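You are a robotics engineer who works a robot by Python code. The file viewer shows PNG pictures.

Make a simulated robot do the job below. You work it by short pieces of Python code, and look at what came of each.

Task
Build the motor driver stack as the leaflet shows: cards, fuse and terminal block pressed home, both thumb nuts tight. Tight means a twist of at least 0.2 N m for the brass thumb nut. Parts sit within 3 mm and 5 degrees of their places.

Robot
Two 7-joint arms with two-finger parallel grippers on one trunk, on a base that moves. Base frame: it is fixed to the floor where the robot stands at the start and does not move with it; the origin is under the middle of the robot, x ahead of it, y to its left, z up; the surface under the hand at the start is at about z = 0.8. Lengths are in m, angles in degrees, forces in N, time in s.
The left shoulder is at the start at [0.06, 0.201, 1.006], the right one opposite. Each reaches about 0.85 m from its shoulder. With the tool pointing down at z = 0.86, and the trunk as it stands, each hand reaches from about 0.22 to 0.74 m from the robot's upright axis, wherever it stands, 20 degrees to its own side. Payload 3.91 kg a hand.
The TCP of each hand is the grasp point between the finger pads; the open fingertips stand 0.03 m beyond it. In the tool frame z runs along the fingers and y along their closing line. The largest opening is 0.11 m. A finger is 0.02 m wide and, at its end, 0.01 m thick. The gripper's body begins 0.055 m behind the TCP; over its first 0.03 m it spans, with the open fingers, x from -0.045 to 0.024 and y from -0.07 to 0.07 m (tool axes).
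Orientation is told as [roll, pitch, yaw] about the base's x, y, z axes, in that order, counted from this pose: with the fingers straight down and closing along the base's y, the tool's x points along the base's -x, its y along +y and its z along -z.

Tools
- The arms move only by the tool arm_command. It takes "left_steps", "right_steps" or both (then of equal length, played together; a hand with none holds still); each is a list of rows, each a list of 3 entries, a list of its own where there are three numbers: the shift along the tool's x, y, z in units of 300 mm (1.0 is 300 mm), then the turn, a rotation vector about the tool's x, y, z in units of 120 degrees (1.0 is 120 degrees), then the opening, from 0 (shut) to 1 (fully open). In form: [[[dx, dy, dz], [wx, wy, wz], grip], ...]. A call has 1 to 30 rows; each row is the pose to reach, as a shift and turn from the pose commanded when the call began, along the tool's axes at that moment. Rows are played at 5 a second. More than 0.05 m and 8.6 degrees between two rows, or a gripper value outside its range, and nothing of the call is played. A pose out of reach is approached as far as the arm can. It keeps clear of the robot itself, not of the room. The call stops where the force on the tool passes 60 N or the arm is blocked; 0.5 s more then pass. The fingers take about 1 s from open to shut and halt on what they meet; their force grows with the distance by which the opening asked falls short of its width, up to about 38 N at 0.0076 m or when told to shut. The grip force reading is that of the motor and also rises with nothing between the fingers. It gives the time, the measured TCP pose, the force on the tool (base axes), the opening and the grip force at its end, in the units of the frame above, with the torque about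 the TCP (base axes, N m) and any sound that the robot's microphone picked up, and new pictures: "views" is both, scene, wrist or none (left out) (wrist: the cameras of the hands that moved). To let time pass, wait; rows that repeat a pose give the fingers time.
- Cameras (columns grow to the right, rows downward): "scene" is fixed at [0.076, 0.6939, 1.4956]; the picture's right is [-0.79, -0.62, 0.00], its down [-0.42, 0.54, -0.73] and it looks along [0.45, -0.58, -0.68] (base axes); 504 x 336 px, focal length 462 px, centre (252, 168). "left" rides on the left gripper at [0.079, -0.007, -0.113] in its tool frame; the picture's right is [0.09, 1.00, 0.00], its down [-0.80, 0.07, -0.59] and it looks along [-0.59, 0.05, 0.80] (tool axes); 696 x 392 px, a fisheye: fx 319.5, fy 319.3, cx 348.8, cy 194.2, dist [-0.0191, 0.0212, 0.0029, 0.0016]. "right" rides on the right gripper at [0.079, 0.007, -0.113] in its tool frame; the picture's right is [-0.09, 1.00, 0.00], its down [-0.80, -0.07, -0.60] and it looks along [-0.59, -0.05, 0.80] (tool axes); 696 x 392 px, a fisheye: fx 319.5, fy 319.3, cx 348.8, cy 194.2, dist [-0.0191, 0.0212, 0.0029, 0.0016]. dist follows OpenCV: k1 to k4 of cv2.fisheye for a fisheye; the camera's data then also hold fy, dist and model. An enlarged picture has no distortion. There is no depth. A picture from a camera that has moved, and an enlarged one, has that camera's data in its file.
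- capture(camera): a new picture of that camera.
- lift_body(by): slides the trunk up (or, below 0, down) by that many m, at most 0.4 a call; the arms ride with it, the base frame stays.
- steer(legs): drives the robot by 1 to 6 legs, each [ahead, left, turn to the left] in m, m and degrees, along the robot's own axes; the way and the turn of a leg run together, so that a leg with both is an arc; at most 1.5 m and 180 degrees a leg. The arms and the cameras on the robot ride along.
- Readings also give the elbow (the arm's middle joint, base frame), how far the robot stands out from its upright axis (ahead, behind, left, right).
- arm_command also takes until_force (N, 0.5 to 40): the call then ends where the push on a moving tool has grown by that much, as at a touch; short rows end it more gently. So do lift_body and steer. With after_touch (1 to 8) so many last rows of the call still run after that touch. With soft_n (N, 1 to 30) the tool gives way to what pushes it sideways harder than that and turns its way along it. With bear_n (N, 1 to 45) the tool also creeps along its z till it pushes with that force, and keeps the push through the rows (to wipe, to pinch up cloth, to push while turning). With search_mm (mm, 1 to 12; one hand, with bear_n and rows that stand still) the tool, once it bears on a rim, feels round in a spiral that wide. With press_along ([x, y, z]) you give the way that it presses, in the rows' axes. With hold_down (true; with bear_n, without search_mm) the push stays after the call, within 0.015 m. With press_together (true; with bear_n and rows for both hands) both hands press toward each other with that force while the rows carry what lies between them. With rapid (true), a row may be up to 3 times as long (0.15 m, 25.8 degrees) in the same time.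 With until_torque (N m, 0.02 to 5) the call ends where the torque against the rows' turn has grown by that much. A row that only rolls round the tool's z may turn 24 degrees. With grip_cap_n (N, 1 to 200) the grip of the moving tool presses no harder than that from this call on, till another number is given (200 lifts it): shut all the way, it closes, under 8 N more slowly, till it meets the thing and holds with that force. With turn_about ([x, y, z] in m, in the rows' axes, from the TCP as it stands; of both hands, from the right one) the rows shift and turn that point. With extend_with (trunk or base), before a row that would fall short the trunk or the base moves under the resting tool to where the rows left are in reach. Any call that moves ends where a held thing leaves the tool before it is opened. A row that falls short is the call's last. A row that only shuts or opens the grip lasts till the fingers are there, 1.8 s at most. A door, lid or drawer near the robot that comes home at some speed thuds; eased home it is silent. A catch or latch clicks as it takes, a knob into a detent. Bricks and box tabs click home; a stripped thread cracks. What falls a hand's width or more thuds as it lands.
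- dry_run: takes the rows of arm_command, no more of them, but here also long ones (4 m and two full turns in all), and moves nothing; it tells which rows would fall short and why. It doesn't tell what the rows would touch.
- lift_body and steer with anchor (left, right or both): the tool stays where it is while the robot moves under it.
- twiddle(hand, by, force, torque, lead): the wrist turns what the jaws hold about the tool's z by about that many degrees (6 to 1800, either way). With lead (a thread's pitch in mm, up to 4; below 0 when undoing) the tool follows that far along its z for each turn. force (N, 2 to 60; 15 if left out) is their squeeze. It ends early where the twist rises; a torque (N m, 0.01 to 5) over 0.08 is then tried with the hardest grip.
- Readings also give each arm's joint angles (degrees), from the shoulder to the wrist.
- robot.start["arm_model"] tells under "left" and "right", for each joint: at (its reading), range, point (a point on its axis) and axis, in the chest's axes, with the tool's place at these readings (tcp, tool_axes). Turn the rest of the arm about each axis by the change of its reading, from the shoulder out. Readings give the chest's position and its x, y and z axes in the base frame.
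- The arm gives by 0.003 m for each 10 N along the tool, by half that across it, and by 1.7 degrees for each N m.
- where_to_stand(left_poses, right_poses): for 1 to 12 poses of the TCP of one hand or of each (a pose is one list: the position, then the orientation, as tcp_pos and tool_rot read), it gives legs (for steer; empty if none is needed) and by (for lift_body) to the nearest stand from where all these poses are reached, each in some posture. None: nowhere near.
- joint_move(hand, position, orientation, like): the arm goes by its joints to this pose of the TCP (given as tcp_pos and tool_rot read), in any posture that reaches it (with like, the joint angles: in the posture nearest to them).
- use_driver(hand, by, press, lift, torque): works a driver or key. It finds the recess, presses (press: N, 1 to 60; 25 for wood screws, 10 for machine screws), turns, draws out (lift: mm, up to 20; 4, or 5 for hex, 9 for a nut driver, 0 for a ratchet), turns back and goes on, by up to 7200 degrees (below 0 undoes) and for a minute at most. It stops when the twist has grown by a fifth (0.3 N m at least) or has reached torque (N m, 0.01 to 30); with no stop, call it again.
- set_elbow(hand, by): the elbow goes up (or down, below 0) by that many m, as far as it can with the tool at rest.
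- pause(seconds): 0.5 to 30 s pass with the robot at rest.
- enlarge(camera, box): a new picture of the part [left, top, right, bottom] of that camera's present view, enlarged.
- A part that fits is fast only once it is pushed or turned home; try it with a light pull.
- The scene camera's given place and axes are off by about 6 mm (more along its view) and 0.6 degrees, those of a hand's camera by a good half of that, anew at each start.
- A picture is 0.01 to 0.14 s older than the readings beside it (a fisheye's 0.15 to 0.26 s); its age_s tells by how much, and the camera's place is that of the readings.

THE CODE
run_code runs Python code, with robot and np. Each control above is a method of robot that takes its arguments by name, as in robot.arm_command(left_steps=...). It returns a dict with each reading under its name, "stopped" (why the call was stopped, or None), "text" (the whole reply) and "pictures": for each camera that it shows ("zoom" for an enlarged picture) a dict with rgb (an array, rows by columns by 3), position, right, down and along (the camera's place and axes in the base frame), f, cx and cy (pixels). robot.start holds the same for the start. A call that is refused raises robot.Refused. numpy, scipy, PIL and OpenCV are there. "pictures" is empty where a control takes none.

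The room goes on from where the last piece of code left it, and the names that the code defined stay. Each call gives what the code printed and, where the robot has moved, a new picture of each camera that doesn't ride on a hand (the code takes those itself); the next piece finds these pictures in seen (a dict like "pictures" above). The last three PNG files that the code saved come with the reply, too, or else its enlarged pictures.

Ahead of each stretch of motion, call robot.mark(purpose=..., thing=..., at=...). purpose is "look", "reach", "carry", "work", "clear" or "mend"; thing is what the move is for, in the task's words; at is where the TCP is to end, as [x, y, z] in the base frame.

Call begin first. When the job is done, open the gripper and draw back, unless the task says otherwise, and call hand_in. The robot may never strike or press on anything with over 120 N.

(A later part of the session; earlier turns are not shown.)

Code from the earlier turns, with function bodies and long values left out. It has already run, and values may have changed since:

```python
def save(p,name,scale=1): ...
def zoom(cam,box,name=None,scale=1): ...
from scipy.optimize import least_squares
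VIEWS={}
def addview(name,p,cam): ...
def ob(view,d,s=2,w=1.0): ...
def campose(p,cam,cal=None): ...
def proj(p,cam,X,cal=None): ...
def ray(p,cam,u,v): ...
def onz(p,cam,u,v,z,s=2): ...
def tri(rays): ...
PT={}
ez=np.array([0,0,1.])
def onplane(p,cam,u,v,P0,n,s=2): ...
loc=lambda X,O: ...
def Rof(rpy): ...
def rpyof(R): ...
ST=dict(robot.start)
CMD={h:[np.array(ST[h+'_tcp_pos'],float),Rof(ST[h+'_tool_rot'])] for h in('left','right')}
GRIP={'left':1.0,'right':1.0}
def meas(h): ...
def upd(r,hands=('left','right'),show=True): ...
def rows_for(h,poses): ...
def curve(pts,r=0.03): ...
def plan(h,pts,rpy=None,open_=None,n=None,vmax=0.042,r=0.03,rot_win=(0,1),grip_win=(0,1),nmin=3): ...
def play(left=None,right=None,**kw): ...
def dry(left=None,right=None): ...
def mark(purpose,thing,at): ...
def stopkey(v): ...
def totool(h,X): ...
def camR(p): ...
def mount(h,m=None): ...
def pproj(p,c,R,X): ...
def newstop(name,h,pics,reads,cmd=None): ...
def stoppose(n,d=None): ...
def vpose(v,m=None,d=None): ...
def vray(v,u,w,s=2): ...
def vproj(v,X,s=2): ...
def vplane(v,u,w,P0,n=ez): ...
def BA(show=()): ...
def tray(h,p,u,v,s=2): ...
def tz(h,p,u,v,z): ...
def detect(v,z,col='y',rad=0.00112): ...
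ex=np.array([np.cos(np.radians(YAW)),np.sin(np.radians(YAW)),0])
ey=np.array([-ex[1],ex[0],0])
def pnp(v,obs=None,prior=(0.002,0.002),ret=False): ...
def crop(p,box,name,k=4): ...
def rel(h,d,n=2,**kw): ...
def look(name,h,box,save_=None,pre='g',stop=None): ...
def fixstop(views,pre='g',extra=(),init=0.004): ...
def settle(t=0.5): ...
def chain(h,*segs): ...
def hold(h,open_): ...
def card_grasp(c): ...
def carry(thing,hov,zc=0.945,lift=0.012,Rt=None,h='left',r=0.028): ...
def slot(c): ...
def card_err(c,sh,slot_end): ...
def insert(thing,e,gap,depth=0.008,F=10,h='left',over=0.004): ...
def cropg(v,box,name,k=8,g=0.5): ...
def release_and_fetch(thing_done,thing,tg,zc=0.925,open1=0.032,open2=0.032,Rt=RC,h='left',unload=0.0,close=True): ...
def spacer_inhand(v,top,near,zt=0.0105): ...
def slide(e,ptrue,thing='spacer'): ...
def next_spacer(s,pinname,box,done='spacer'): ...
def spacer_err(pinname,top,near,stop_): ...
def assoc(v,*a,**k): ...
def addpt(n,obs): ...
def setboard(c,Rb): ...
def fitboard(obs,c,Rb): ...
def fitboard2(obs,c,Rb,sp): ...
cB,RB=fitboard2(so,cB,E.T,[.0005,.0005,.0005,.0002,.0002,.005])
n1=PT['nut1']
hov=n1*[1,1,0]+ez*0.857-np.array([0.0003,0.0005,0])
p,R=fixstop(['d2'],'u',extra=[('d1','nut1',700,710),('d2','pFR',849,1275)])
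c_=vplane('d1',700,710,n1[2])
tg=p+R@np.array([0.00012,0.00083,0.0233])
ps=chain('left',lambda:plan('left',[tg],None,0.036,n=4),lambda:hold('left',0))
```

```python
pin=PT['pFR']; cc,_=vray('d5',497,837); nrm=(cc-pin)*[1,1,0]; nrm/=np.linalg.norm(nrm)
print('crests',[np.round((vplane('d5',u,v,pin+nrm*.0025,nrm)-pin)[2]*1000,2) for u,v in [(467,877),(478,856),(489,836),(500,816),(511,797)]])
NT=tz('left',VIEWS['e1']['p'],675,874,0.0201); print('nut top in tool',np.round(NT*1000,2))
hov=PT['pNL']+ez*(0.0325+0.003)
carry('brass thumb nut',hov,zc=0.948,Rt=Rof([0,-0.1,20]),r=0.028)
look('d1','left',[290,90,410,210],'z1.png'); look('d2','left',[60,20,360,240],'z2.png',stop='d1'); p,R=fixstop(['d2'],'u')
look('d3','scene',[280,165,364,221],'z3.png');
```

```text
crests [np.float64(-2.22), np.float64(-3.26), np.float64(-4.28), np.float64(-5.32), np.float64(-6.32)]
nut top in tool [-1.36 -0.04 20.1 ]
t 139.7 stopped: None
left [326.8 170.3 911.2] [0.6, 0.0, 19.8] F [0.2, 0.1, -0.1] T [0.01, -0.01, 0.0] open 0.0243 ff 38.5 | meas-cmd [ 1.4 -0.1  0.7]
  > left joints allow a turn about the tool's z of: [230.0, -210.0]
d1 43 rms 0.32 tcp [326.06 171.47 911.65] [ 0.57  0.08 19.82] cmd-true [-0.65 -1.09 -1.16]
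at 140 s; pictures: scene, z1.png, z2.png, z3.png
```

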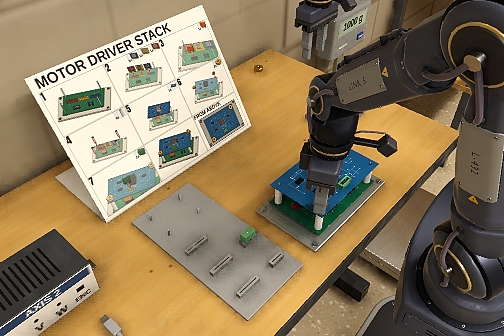

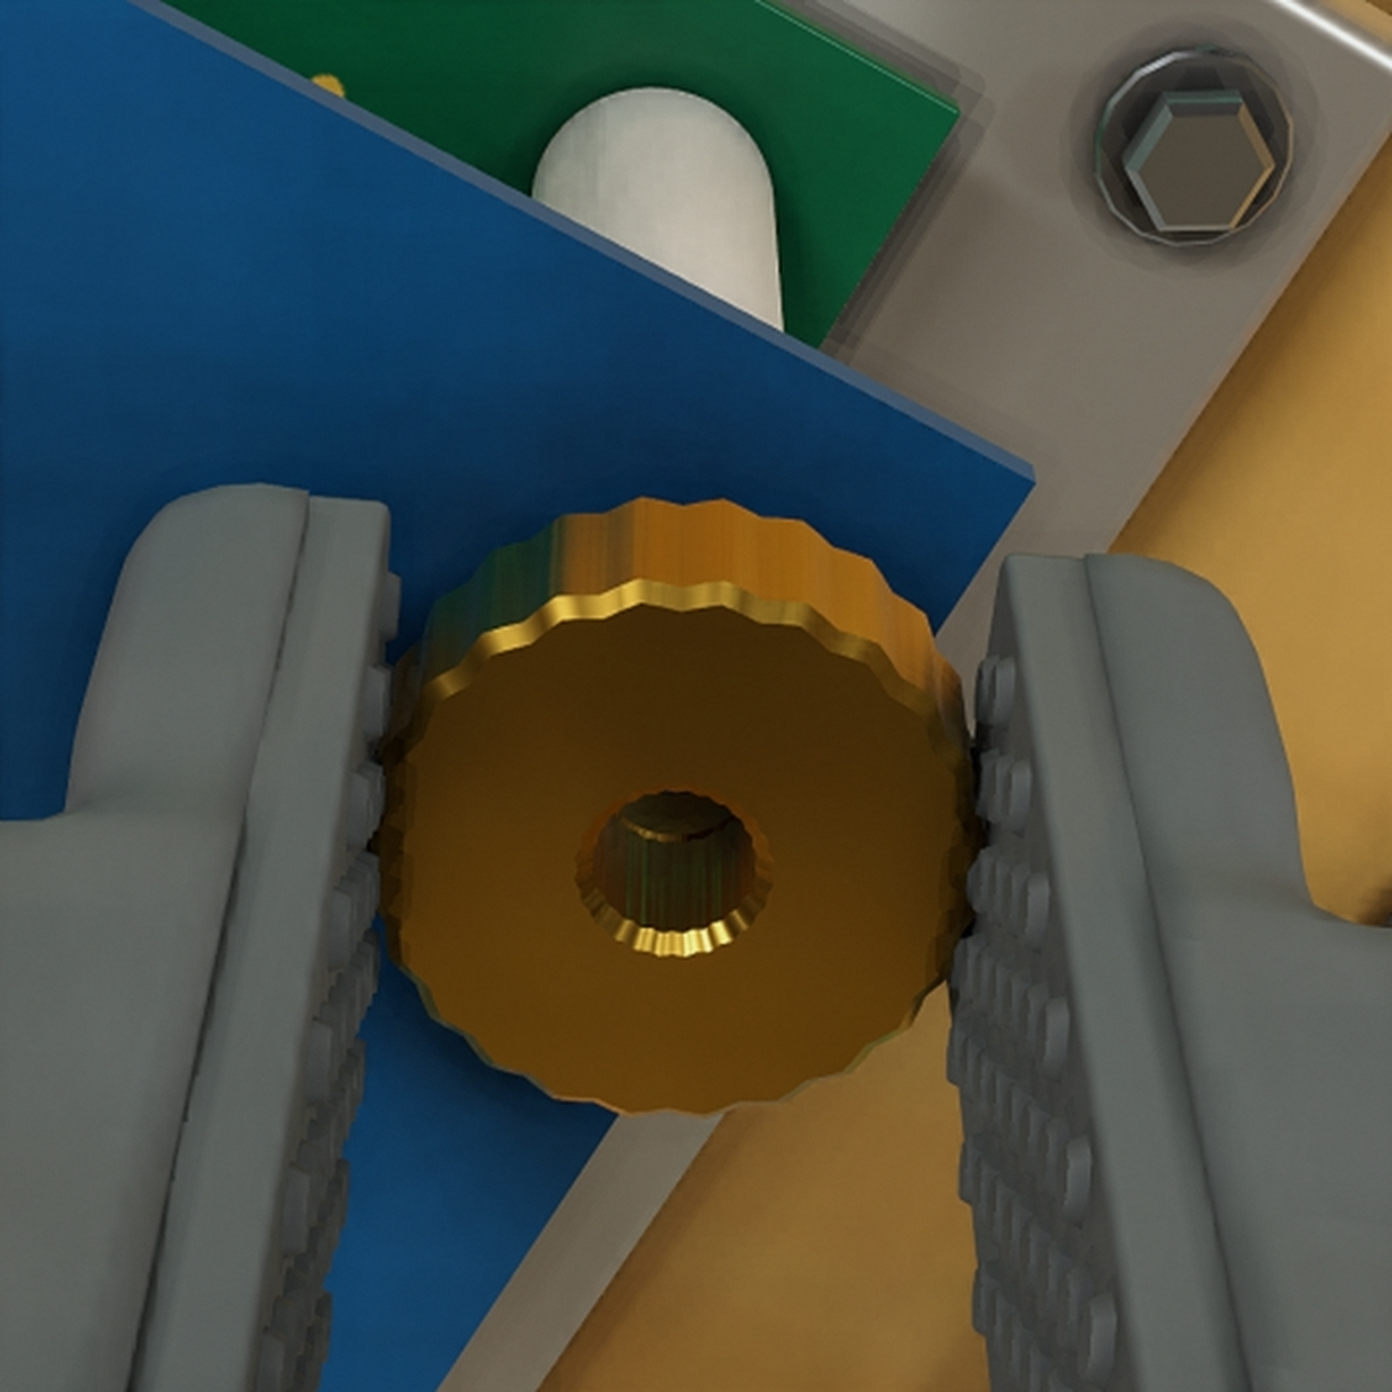

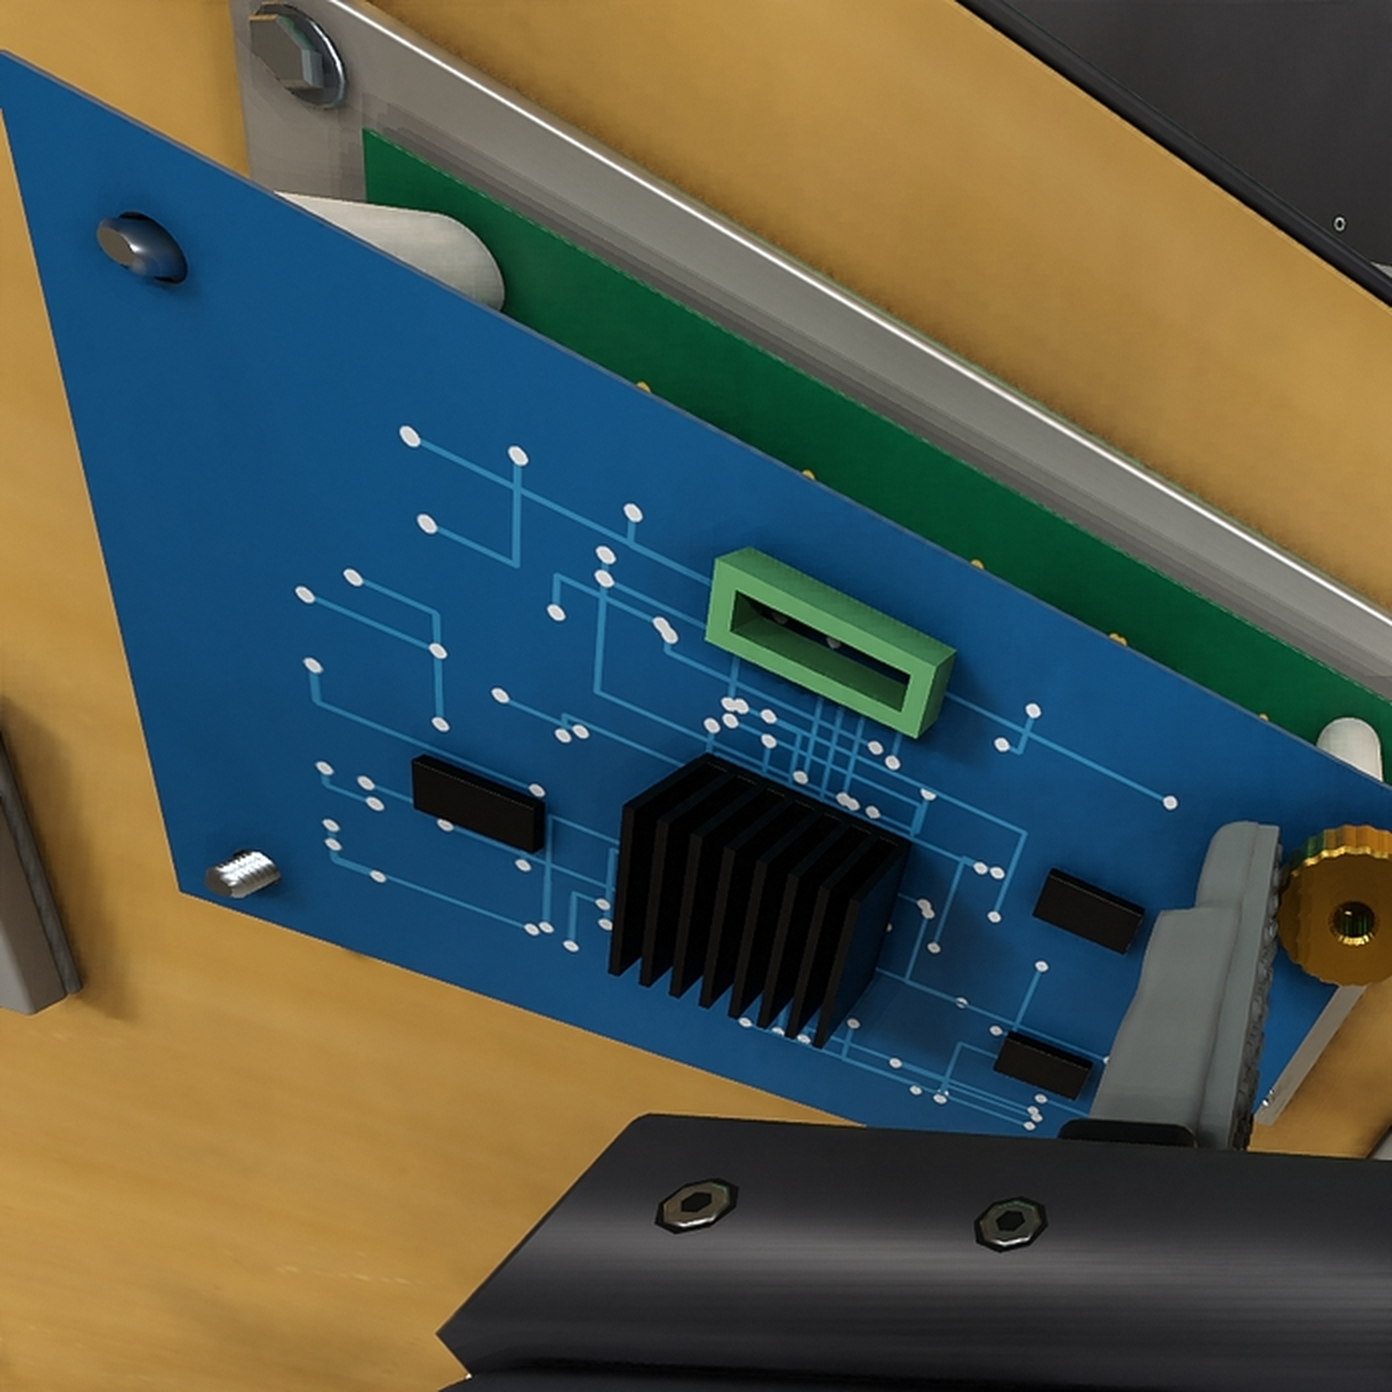

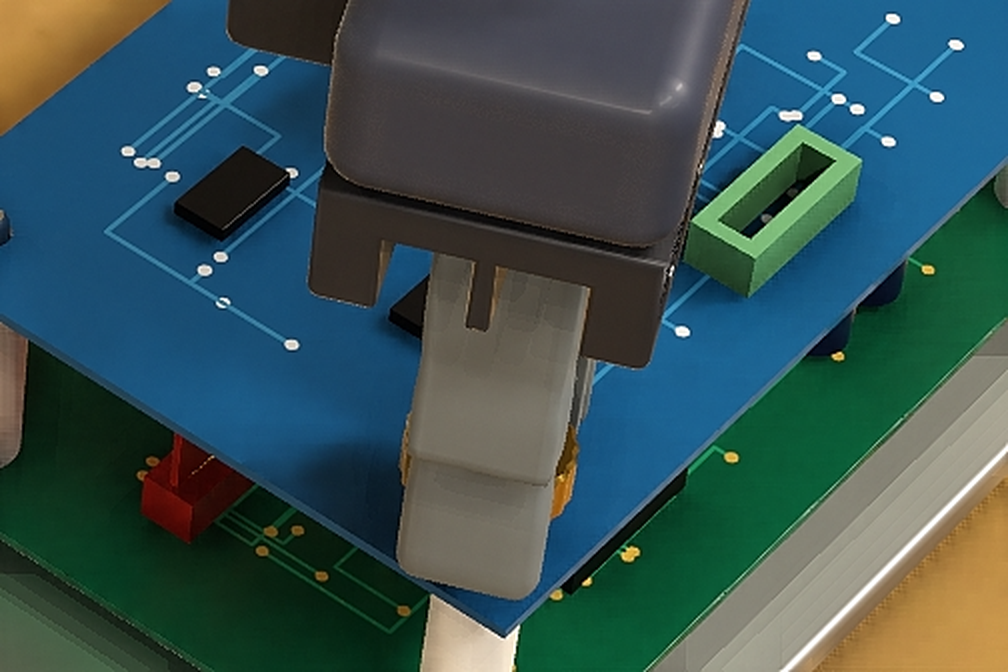

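```python
zh=zoom('left',[290,80,410,200],'tmp.png'); pe=VIEWS['d1']['p']
ph=[(672,440),(741,443),(660,936),(728,939),(614,708),(788,712)]; pq=[(640,578),(722,581),(627,1112),(703,1116),(576,872),(774,877)]
dz=[.0008]*4+[0,0]
Xh=np.array([tz('left',zh,*uv,0.04337+d) for uv,d in zip(ph,dz)])
q=least_squares(lambda t:(pproj(pe,*mount('left'),Xh+t)*2-pq).ravel(),[0,0,-.023],x_scale=1e-3); print(np.round(q.x*1000,2),np.round(q.fun,1))
NT=np.array([.00012,.00083,.04337])+q.x; print('nut top',np.round(NT*1000,2))
pin=PT['pNL']; Nb=p+R@(NT+[0,0,.0124]); Nt=p+R@NT; print('bottom',loc(Nb,pin),'top',loc(Nt,pin))
cs,ds=vray('d3',490,480); lat=np.cross(ds,ez); lat/=np.linalg.norm(lat); mid=Nt-ez*0.004
th=np.linspace(0,2*np.pi,200); ring=vproj('d3',mid+0.0128*(np.outer(np.cos(th),ex)+np.outer(np.sin(th),ey))); print('outline',ring[ring[:,0].argmin()],ring[ring[:,0].argmax()],lat)
cropg('d3',[380,400,620,620],'z1.png',8,.7)
```

```text
[ -1.02  -0.98 -23.98] [-0.2  0.4 -3.3  0.7  2.3  1.4  3.2  0.7 -0.7 -1.3 -0.8 -1.9]
nut top [-0.9  -0.15 19.39]
bottom [1.3 1.6 4.9] top [ 1.4  1.5 17.3]
outline [405.77586377 445.61200342] [578.17795823 460.44291797] [-0.9039527  -0.42763245  0.        ]
at 140 s; pictures: tmp.png, z1.png
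```

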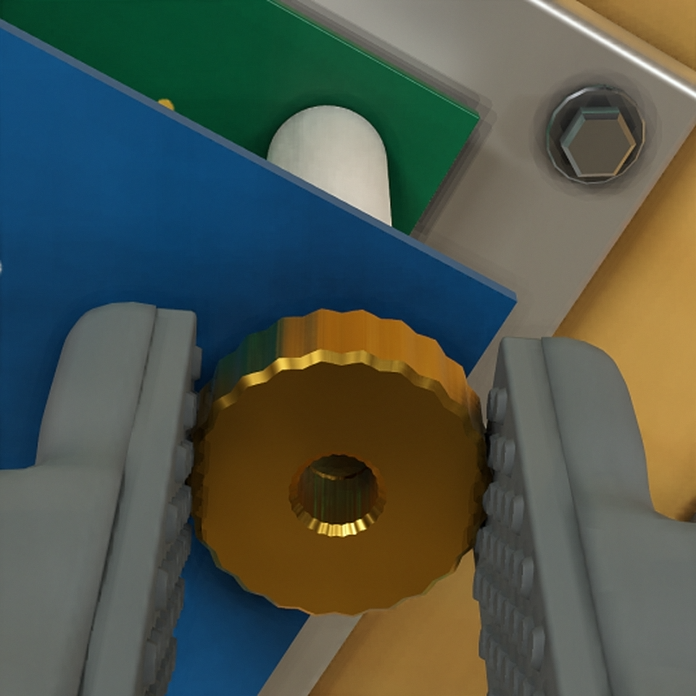

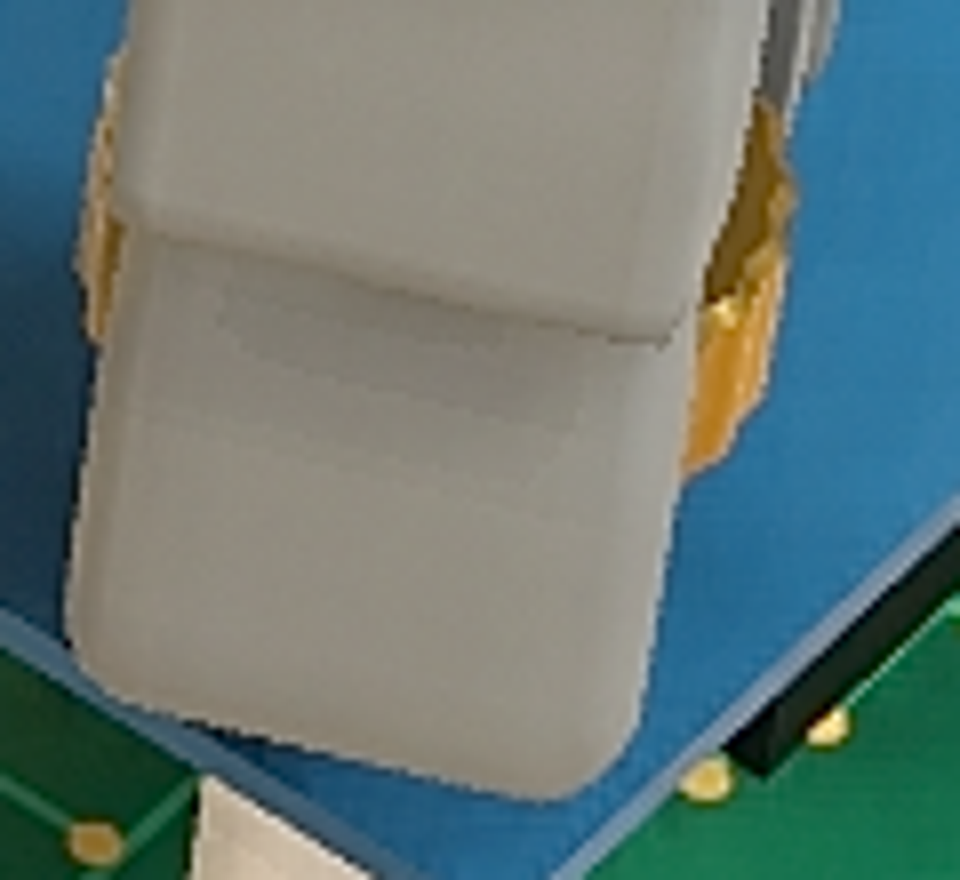

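```python
NT=np.array([-0.0012,-0.0001,0.0198]); NB=NT+[0,0,.0124]
CMD['left']=[p.copy(),R.copy()]
R1_=Rof([0.1,0,20]); q=pin-R1_@NB
mark('carry','brass thumb nut',q-ez*0.0015)
ps=[(q+ez*d,R1_,0.0) for d in (0.003,0.002,0.0005,-0.001,-0.0025,-0.004,-0.0055)]
play(left=ps,until_force=3); settle(); print(ST['left_mean force'])
look('d2','left',[60,20,360,240]); p,R=fixstop(['d2'],'u'); print('nut bottom vs stud top',loc(p+R@NB,pin))
look('d1','left',[290,90,410,210],'z1.png',stop='d2');
```

```text
t 142.0 stopped: stopped in row 6 (left hand): the force on the tool changed by as much as was asked; the commanded pose now lies on the row's line, as far along as the tool got
left [323.5 170.  906.7] [-0.3, -0.3, 20.3] F [2.3, 0.1, -2.2] T [-0.03, -0.03, -0.01] open 0.0243 ff 38.7 | meas-cmd [0. 0. 0.]
  > left joints allow a turn about the tool's z of: [230.0, -210.0]
  > stopped in row 6 (left hand): the force on the tool changed by as much as was asked; the commanded pose now lies on the row's line, as far along as the tool got
[2.1, -0.22, -2.48]
d2 41 rms 0.37 tcp [324.64 170.08 905.12] [-0.12 -0.34 20.29] cmd-true [-1.14 -0.08  1.58]
nut bottom vs stud top [ 0.6  0.1 -2.1]
at 143 s; pictures: scene, z1.png
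```

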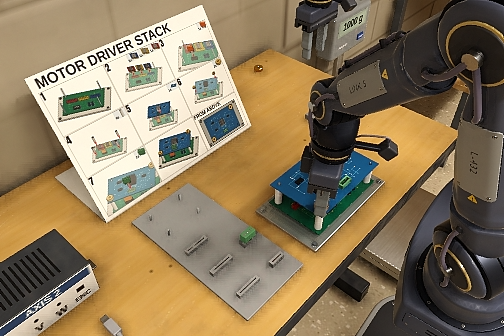

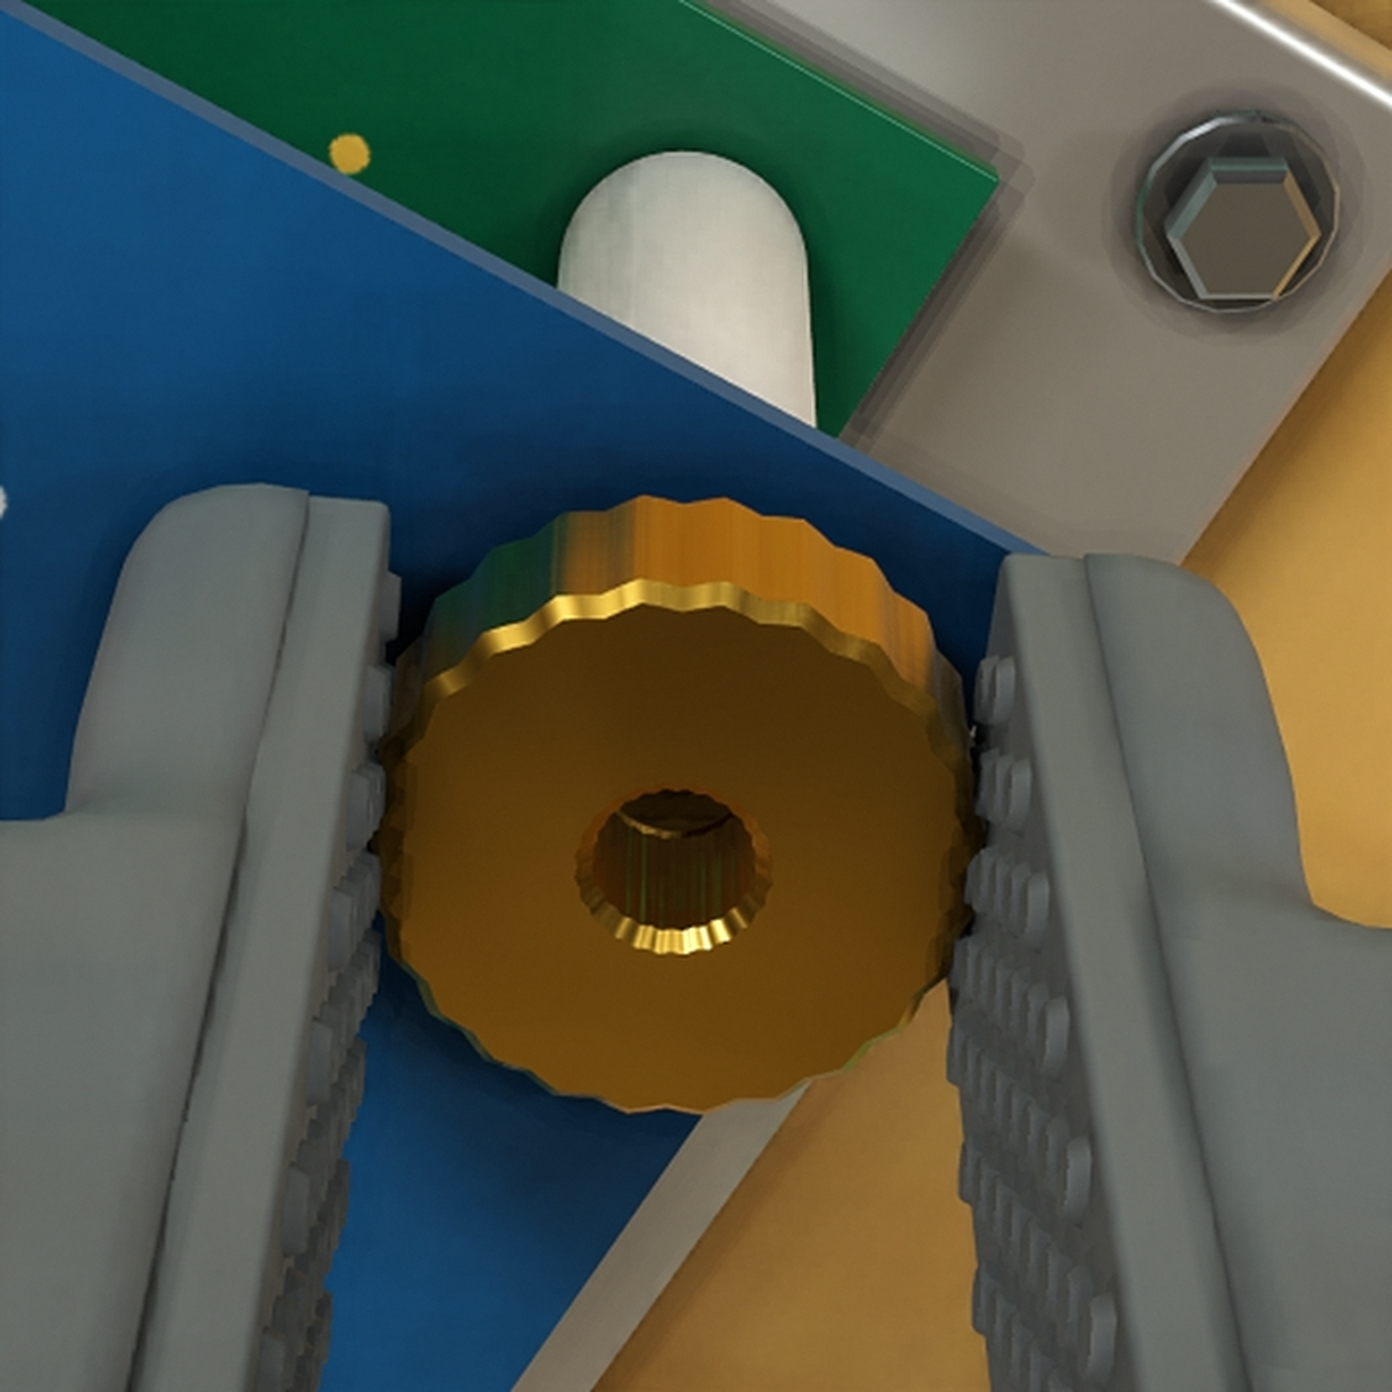

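```python
mark('work','brass thumb nut',pin*[1,1,0]+ez*0.9008)
dl=R.T@np.array([0.0003,0,0])
rows=[[[dl[0]/.3,dl[1]/.3,(0.0010*min(1,a/40)+a/360*0.001)/.3],[0,0,a/120],0.0] for a in np.arange(20,201,20.)]
r=robot.arm_command(left_steps=[[list(map(float,a)),list(map(float,b)),c] for a,b,c in rows],turn_about=[-0.0012,-0.0001,0.0],until_torque=0.15)
upd(r,['left']); settle(); print(ST['left_mean force'])
look('d2','left',[280,20,640,240],'z1.png'); p,R=fixstop(['d2'],'u'); print('nut bottom vs stud top',loc(p+R@NB,pin),'tcp',loc(p,pin))
look('d3','scene',[280,165,364,221],'z3.png');
```

```text
t 145.0 stopped: None
left [327.9 170.3 905.7] [0.0, 0.3, 179.9] F [1.5, 0.2, 2.2] T [-0.04, 0.04, 0.01] open 0.0243 ff 37.7 | meas-cmd [ 4.4  0.3 -1. ]
  > left joints allow a turn about the tool's z of: [30.0, -360.0]
[1.12, -0.17, 1.56]
d2 39 rms 0.46 tcp [326.9  170.46 904.68] [   0.14    0.33 -179.99] cmd-true [-3.4  -0.46  2.02]
nut bottom vs stud top [ 0.5  0.1 -2.5] tcp [ 1.5  0.2 29.7]
at 145 s; pictures: scene, z1.png, z3.png
```

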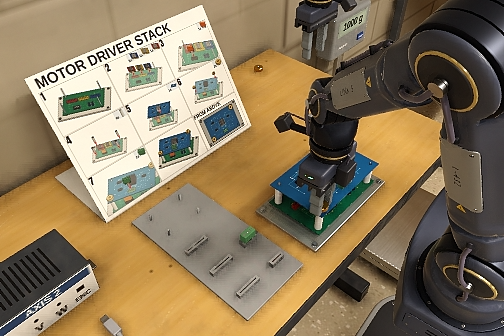

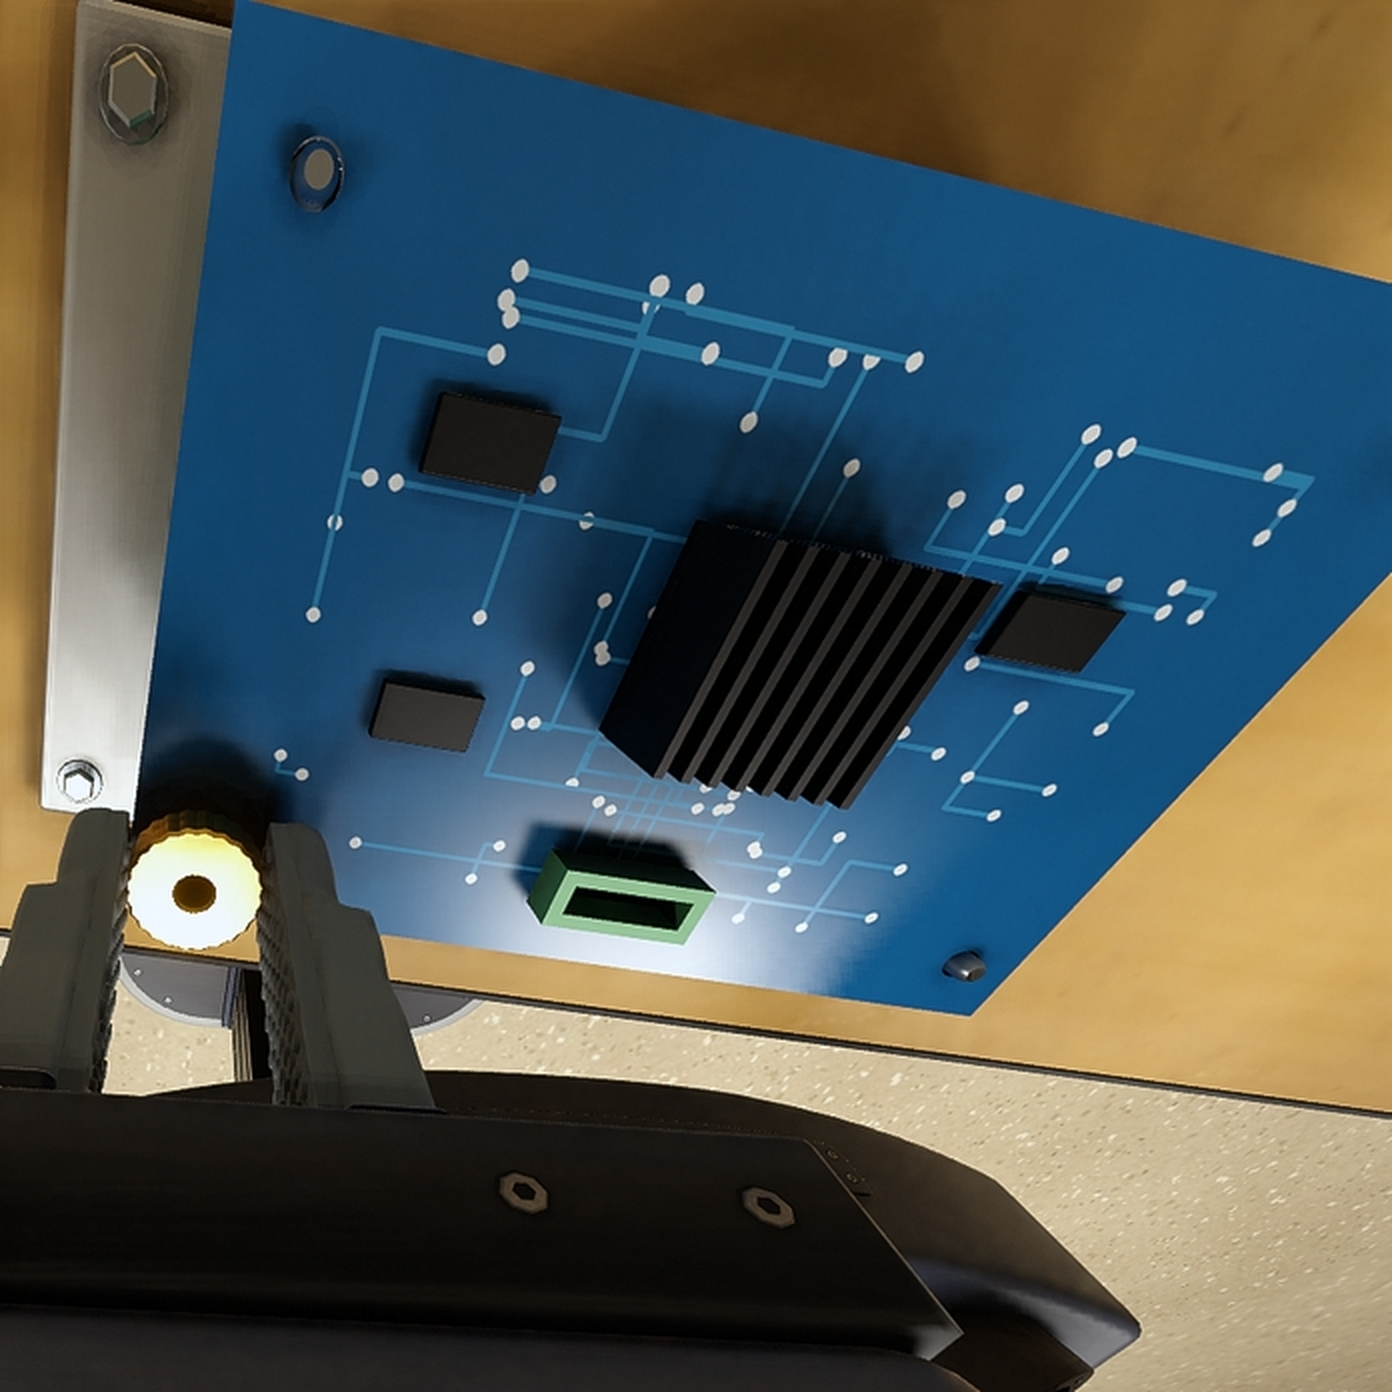

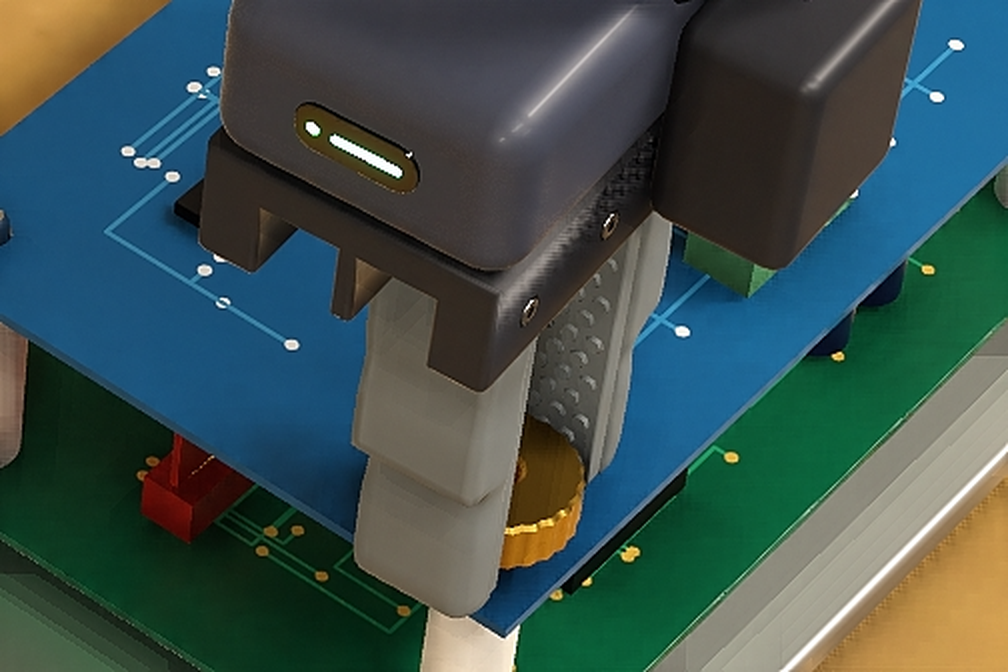

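```python
def rollback(h,deg,shift_world,open_):
    R=meas(h)[1]; d=R.T@np.array(shift_world)/0.3; n=int(np.ceil(abs(deg)/23.5)); g=open_/0.11
    rows=[[[0.,0.,0.],[0.,0.,0.],g]]+[[list(map(float,d*min(1,k/2))),[0.,0.,float(deg*k/n/120)],g] for k in range(1,n+1)]
    r=robot.arm_command(**{h+'_steps':rows}); GRIP[h]=g; return upd(r,[h])
mark('work','brass thumb nut',pin*[1,1,0]+ez*0.9008)
rollback('left',-200,-ex*0.0009-ey*0.0001+ez*0.0003,0.033)
r=robot.twiddle(hand='left',by=1800,force=20,torque=0.3,lead=1.0); upd(r,['left']); print(r['text'])
```

```text
t 148.5 stopped: None
left [326.  169.8 903.6] [-0.2, -0.4, 20.3] F [-0.4, 0.3, 0.2] T [-0.03, 0.0, -0.01] open 0.0334 ff 0.2 | meas-cmd [ 2.5 -0.2 -3.1]
  > left joints allow a turn about the tool's z of: [230.0, -210.0]
t 207.8 stopped: None
left [325.5 170.5 902.8] [-0.1, 0.2, 169.5] F [-0.7, -0.8, 0.5] T [0.01, 0.01, -0.02] open 0.0384 ff 0.0 | meas-cmd [ 2.   0.5 -3.9]
  > fingers rolled: 1110.0
  > strokes: 7
t: 207.8
left_tcp_pos: [0.3255, 0.1705, 0.9028]
left_tool_rot: [-0.1, 0.2, 169.5]
left_contact_force: [-0.7, -0.8, 0.5]
left_mean force: [0.26, -0.12, -0.31]
left_wrist_torque: [0.01, 0.01, -0.02]
left_opening: 0.0384
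left_finger_force: 0.0
left_joint angles: [5.8, 14.0, 21.6, 128.4, -33.4, 49.0, -150.6]
left_elbow: [0.1443, 0.3203, 1.3127]
right_tcp_pos: [0.6003, -0.2253, 0.9494]
right_tool_rot: [-0.1, 0.0, -3.9]
right_contact_force: [0.8, -0.4, -0.1]
right_mean force: [-0.02, 0.12, 0.12]
right_wrist_torque: [0.0, -0.02, 0.01]
right_opening: 0.0459
right_finger_force: 0.0
right_joint angles: [-5.0, 45.5, -3.8, 61.0, -18.0, 75.1, 11.0]
right_elbow: [0.3019, -0.2618, 1.234]
trunk travel left (down, up): [-0.45, 0.14]
robot x, y, heading: [0.001, 0.0006, 0.2]
stands out: [0.647, 0.287, 0.393, 0.325]
chest position: [0.0023, 0.0006, 1.0051]
chest axes: [[1.0, 0.0, -0.002], [0.0, 1.0, 0.0], [0.002, 0.0, 1.0]]
fingers rolled: 1110.0
strokes: 7
at 208 s; pictures: scene
```

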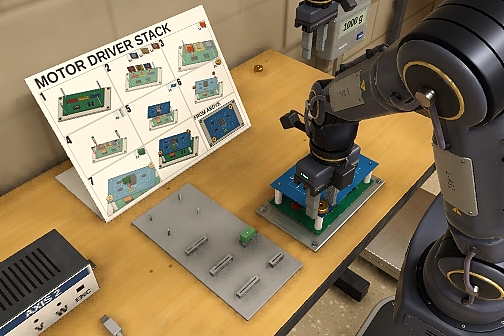

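```python
def nutlook(h,pinname,box=[280,20,640,240]):
    look('d2',h,box); p,R=fixstop(['d2'],'u'); print('tcp vs stud',loc(p,PT[pinname]))
    look('d1',h,[290,90,410,210],'z1.png',stop='d2'); return p,R
p,R=nutlook('left','pNL')
look('d3','scene',[280,165,364,221],'z3.png');
```

```text
d2 36 rms 0.42 tcp [326.22 170.69 901.45] [  0.03   0.29 169.44] cmd-true [-2.72 -0.69  5.25]
tcp vs stud [ 0.8  0.4 26.5]
at 208 s; pictures: z1.png, z3.png
```

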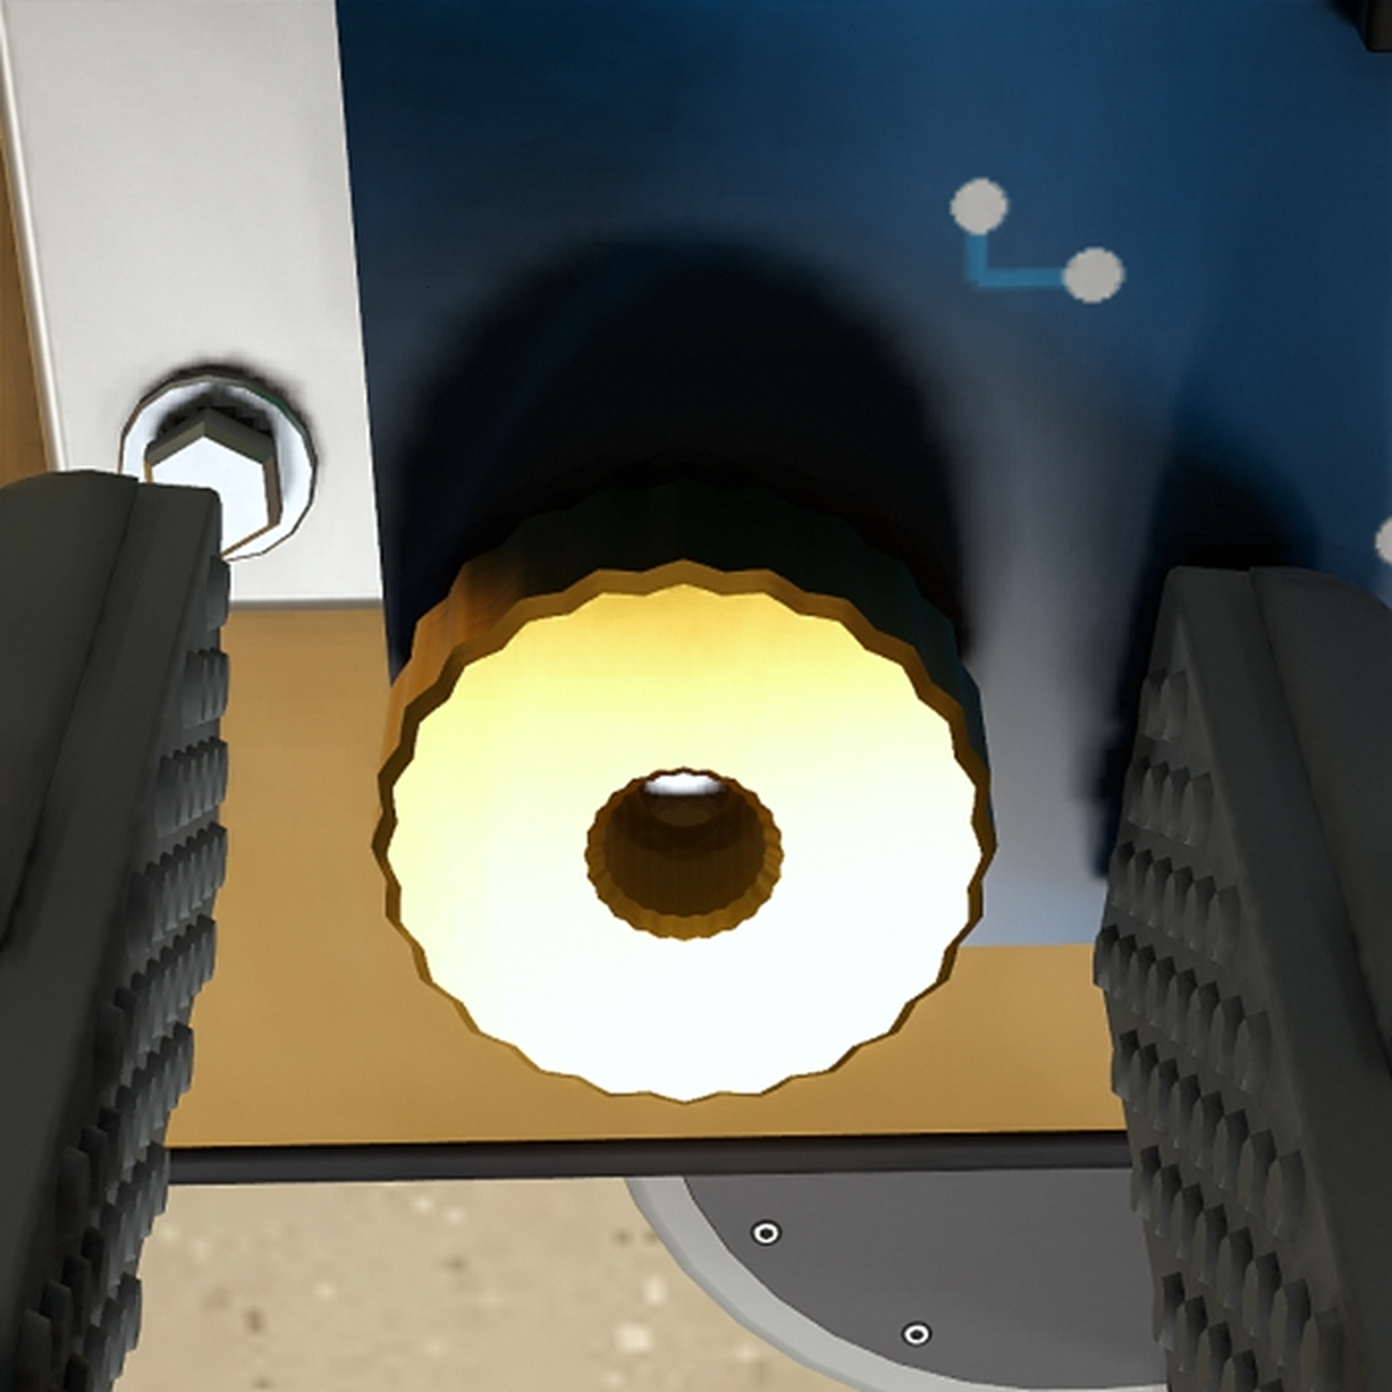

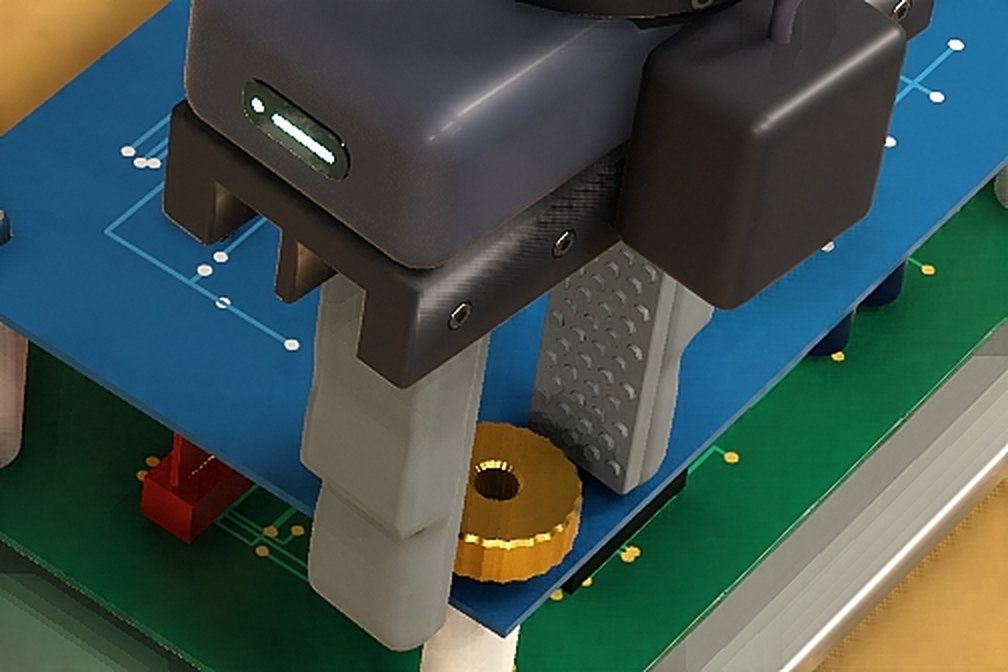

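```python
X=tri([vray('d1',684,855),vray('d3',495,481)]); print('nut top over board',np.round((X-cB)[2]*1000,2),loc(X,pin))
r=robot.twiddle(hand='left',by=900,force=20,torque=0.3,lead=1.0); upd(r,['left'])
p,R=nutlook('left','pNL')
look('d3','scene',[280,165,364,221],'z3.png');
```

```text
nut top over board 12.91 [0.7 0.2 6.5]
t 234.3 stopped: it turns too hard, or the strokes slip, at about 0.29 N m
left [326.4 169.6 901.2] [-0.1, -0.2, 161.4] F [0.7, -0.7, 1.0] T [0.0, -0.01, -0.03] open 0.0389 ff 0.1 | meas-cmd [ 2.9 -0.4 -5.5]
  > fingers rolled: 170.0
  > strokes: 3
  > stopped: it turns too hard, or the strokes slip, at about 0.29 N m
d2 32 rms 0.67 tcp [327.07 171.06 901.1 ] [  0.04  -0.42 161.21] cmd-true [-3.57 -1.06  5.6 ]
tcp vs stud [ 1.6  0.8 26.1]
at 234 s; pictures: scene, z1.png, z3.png
```

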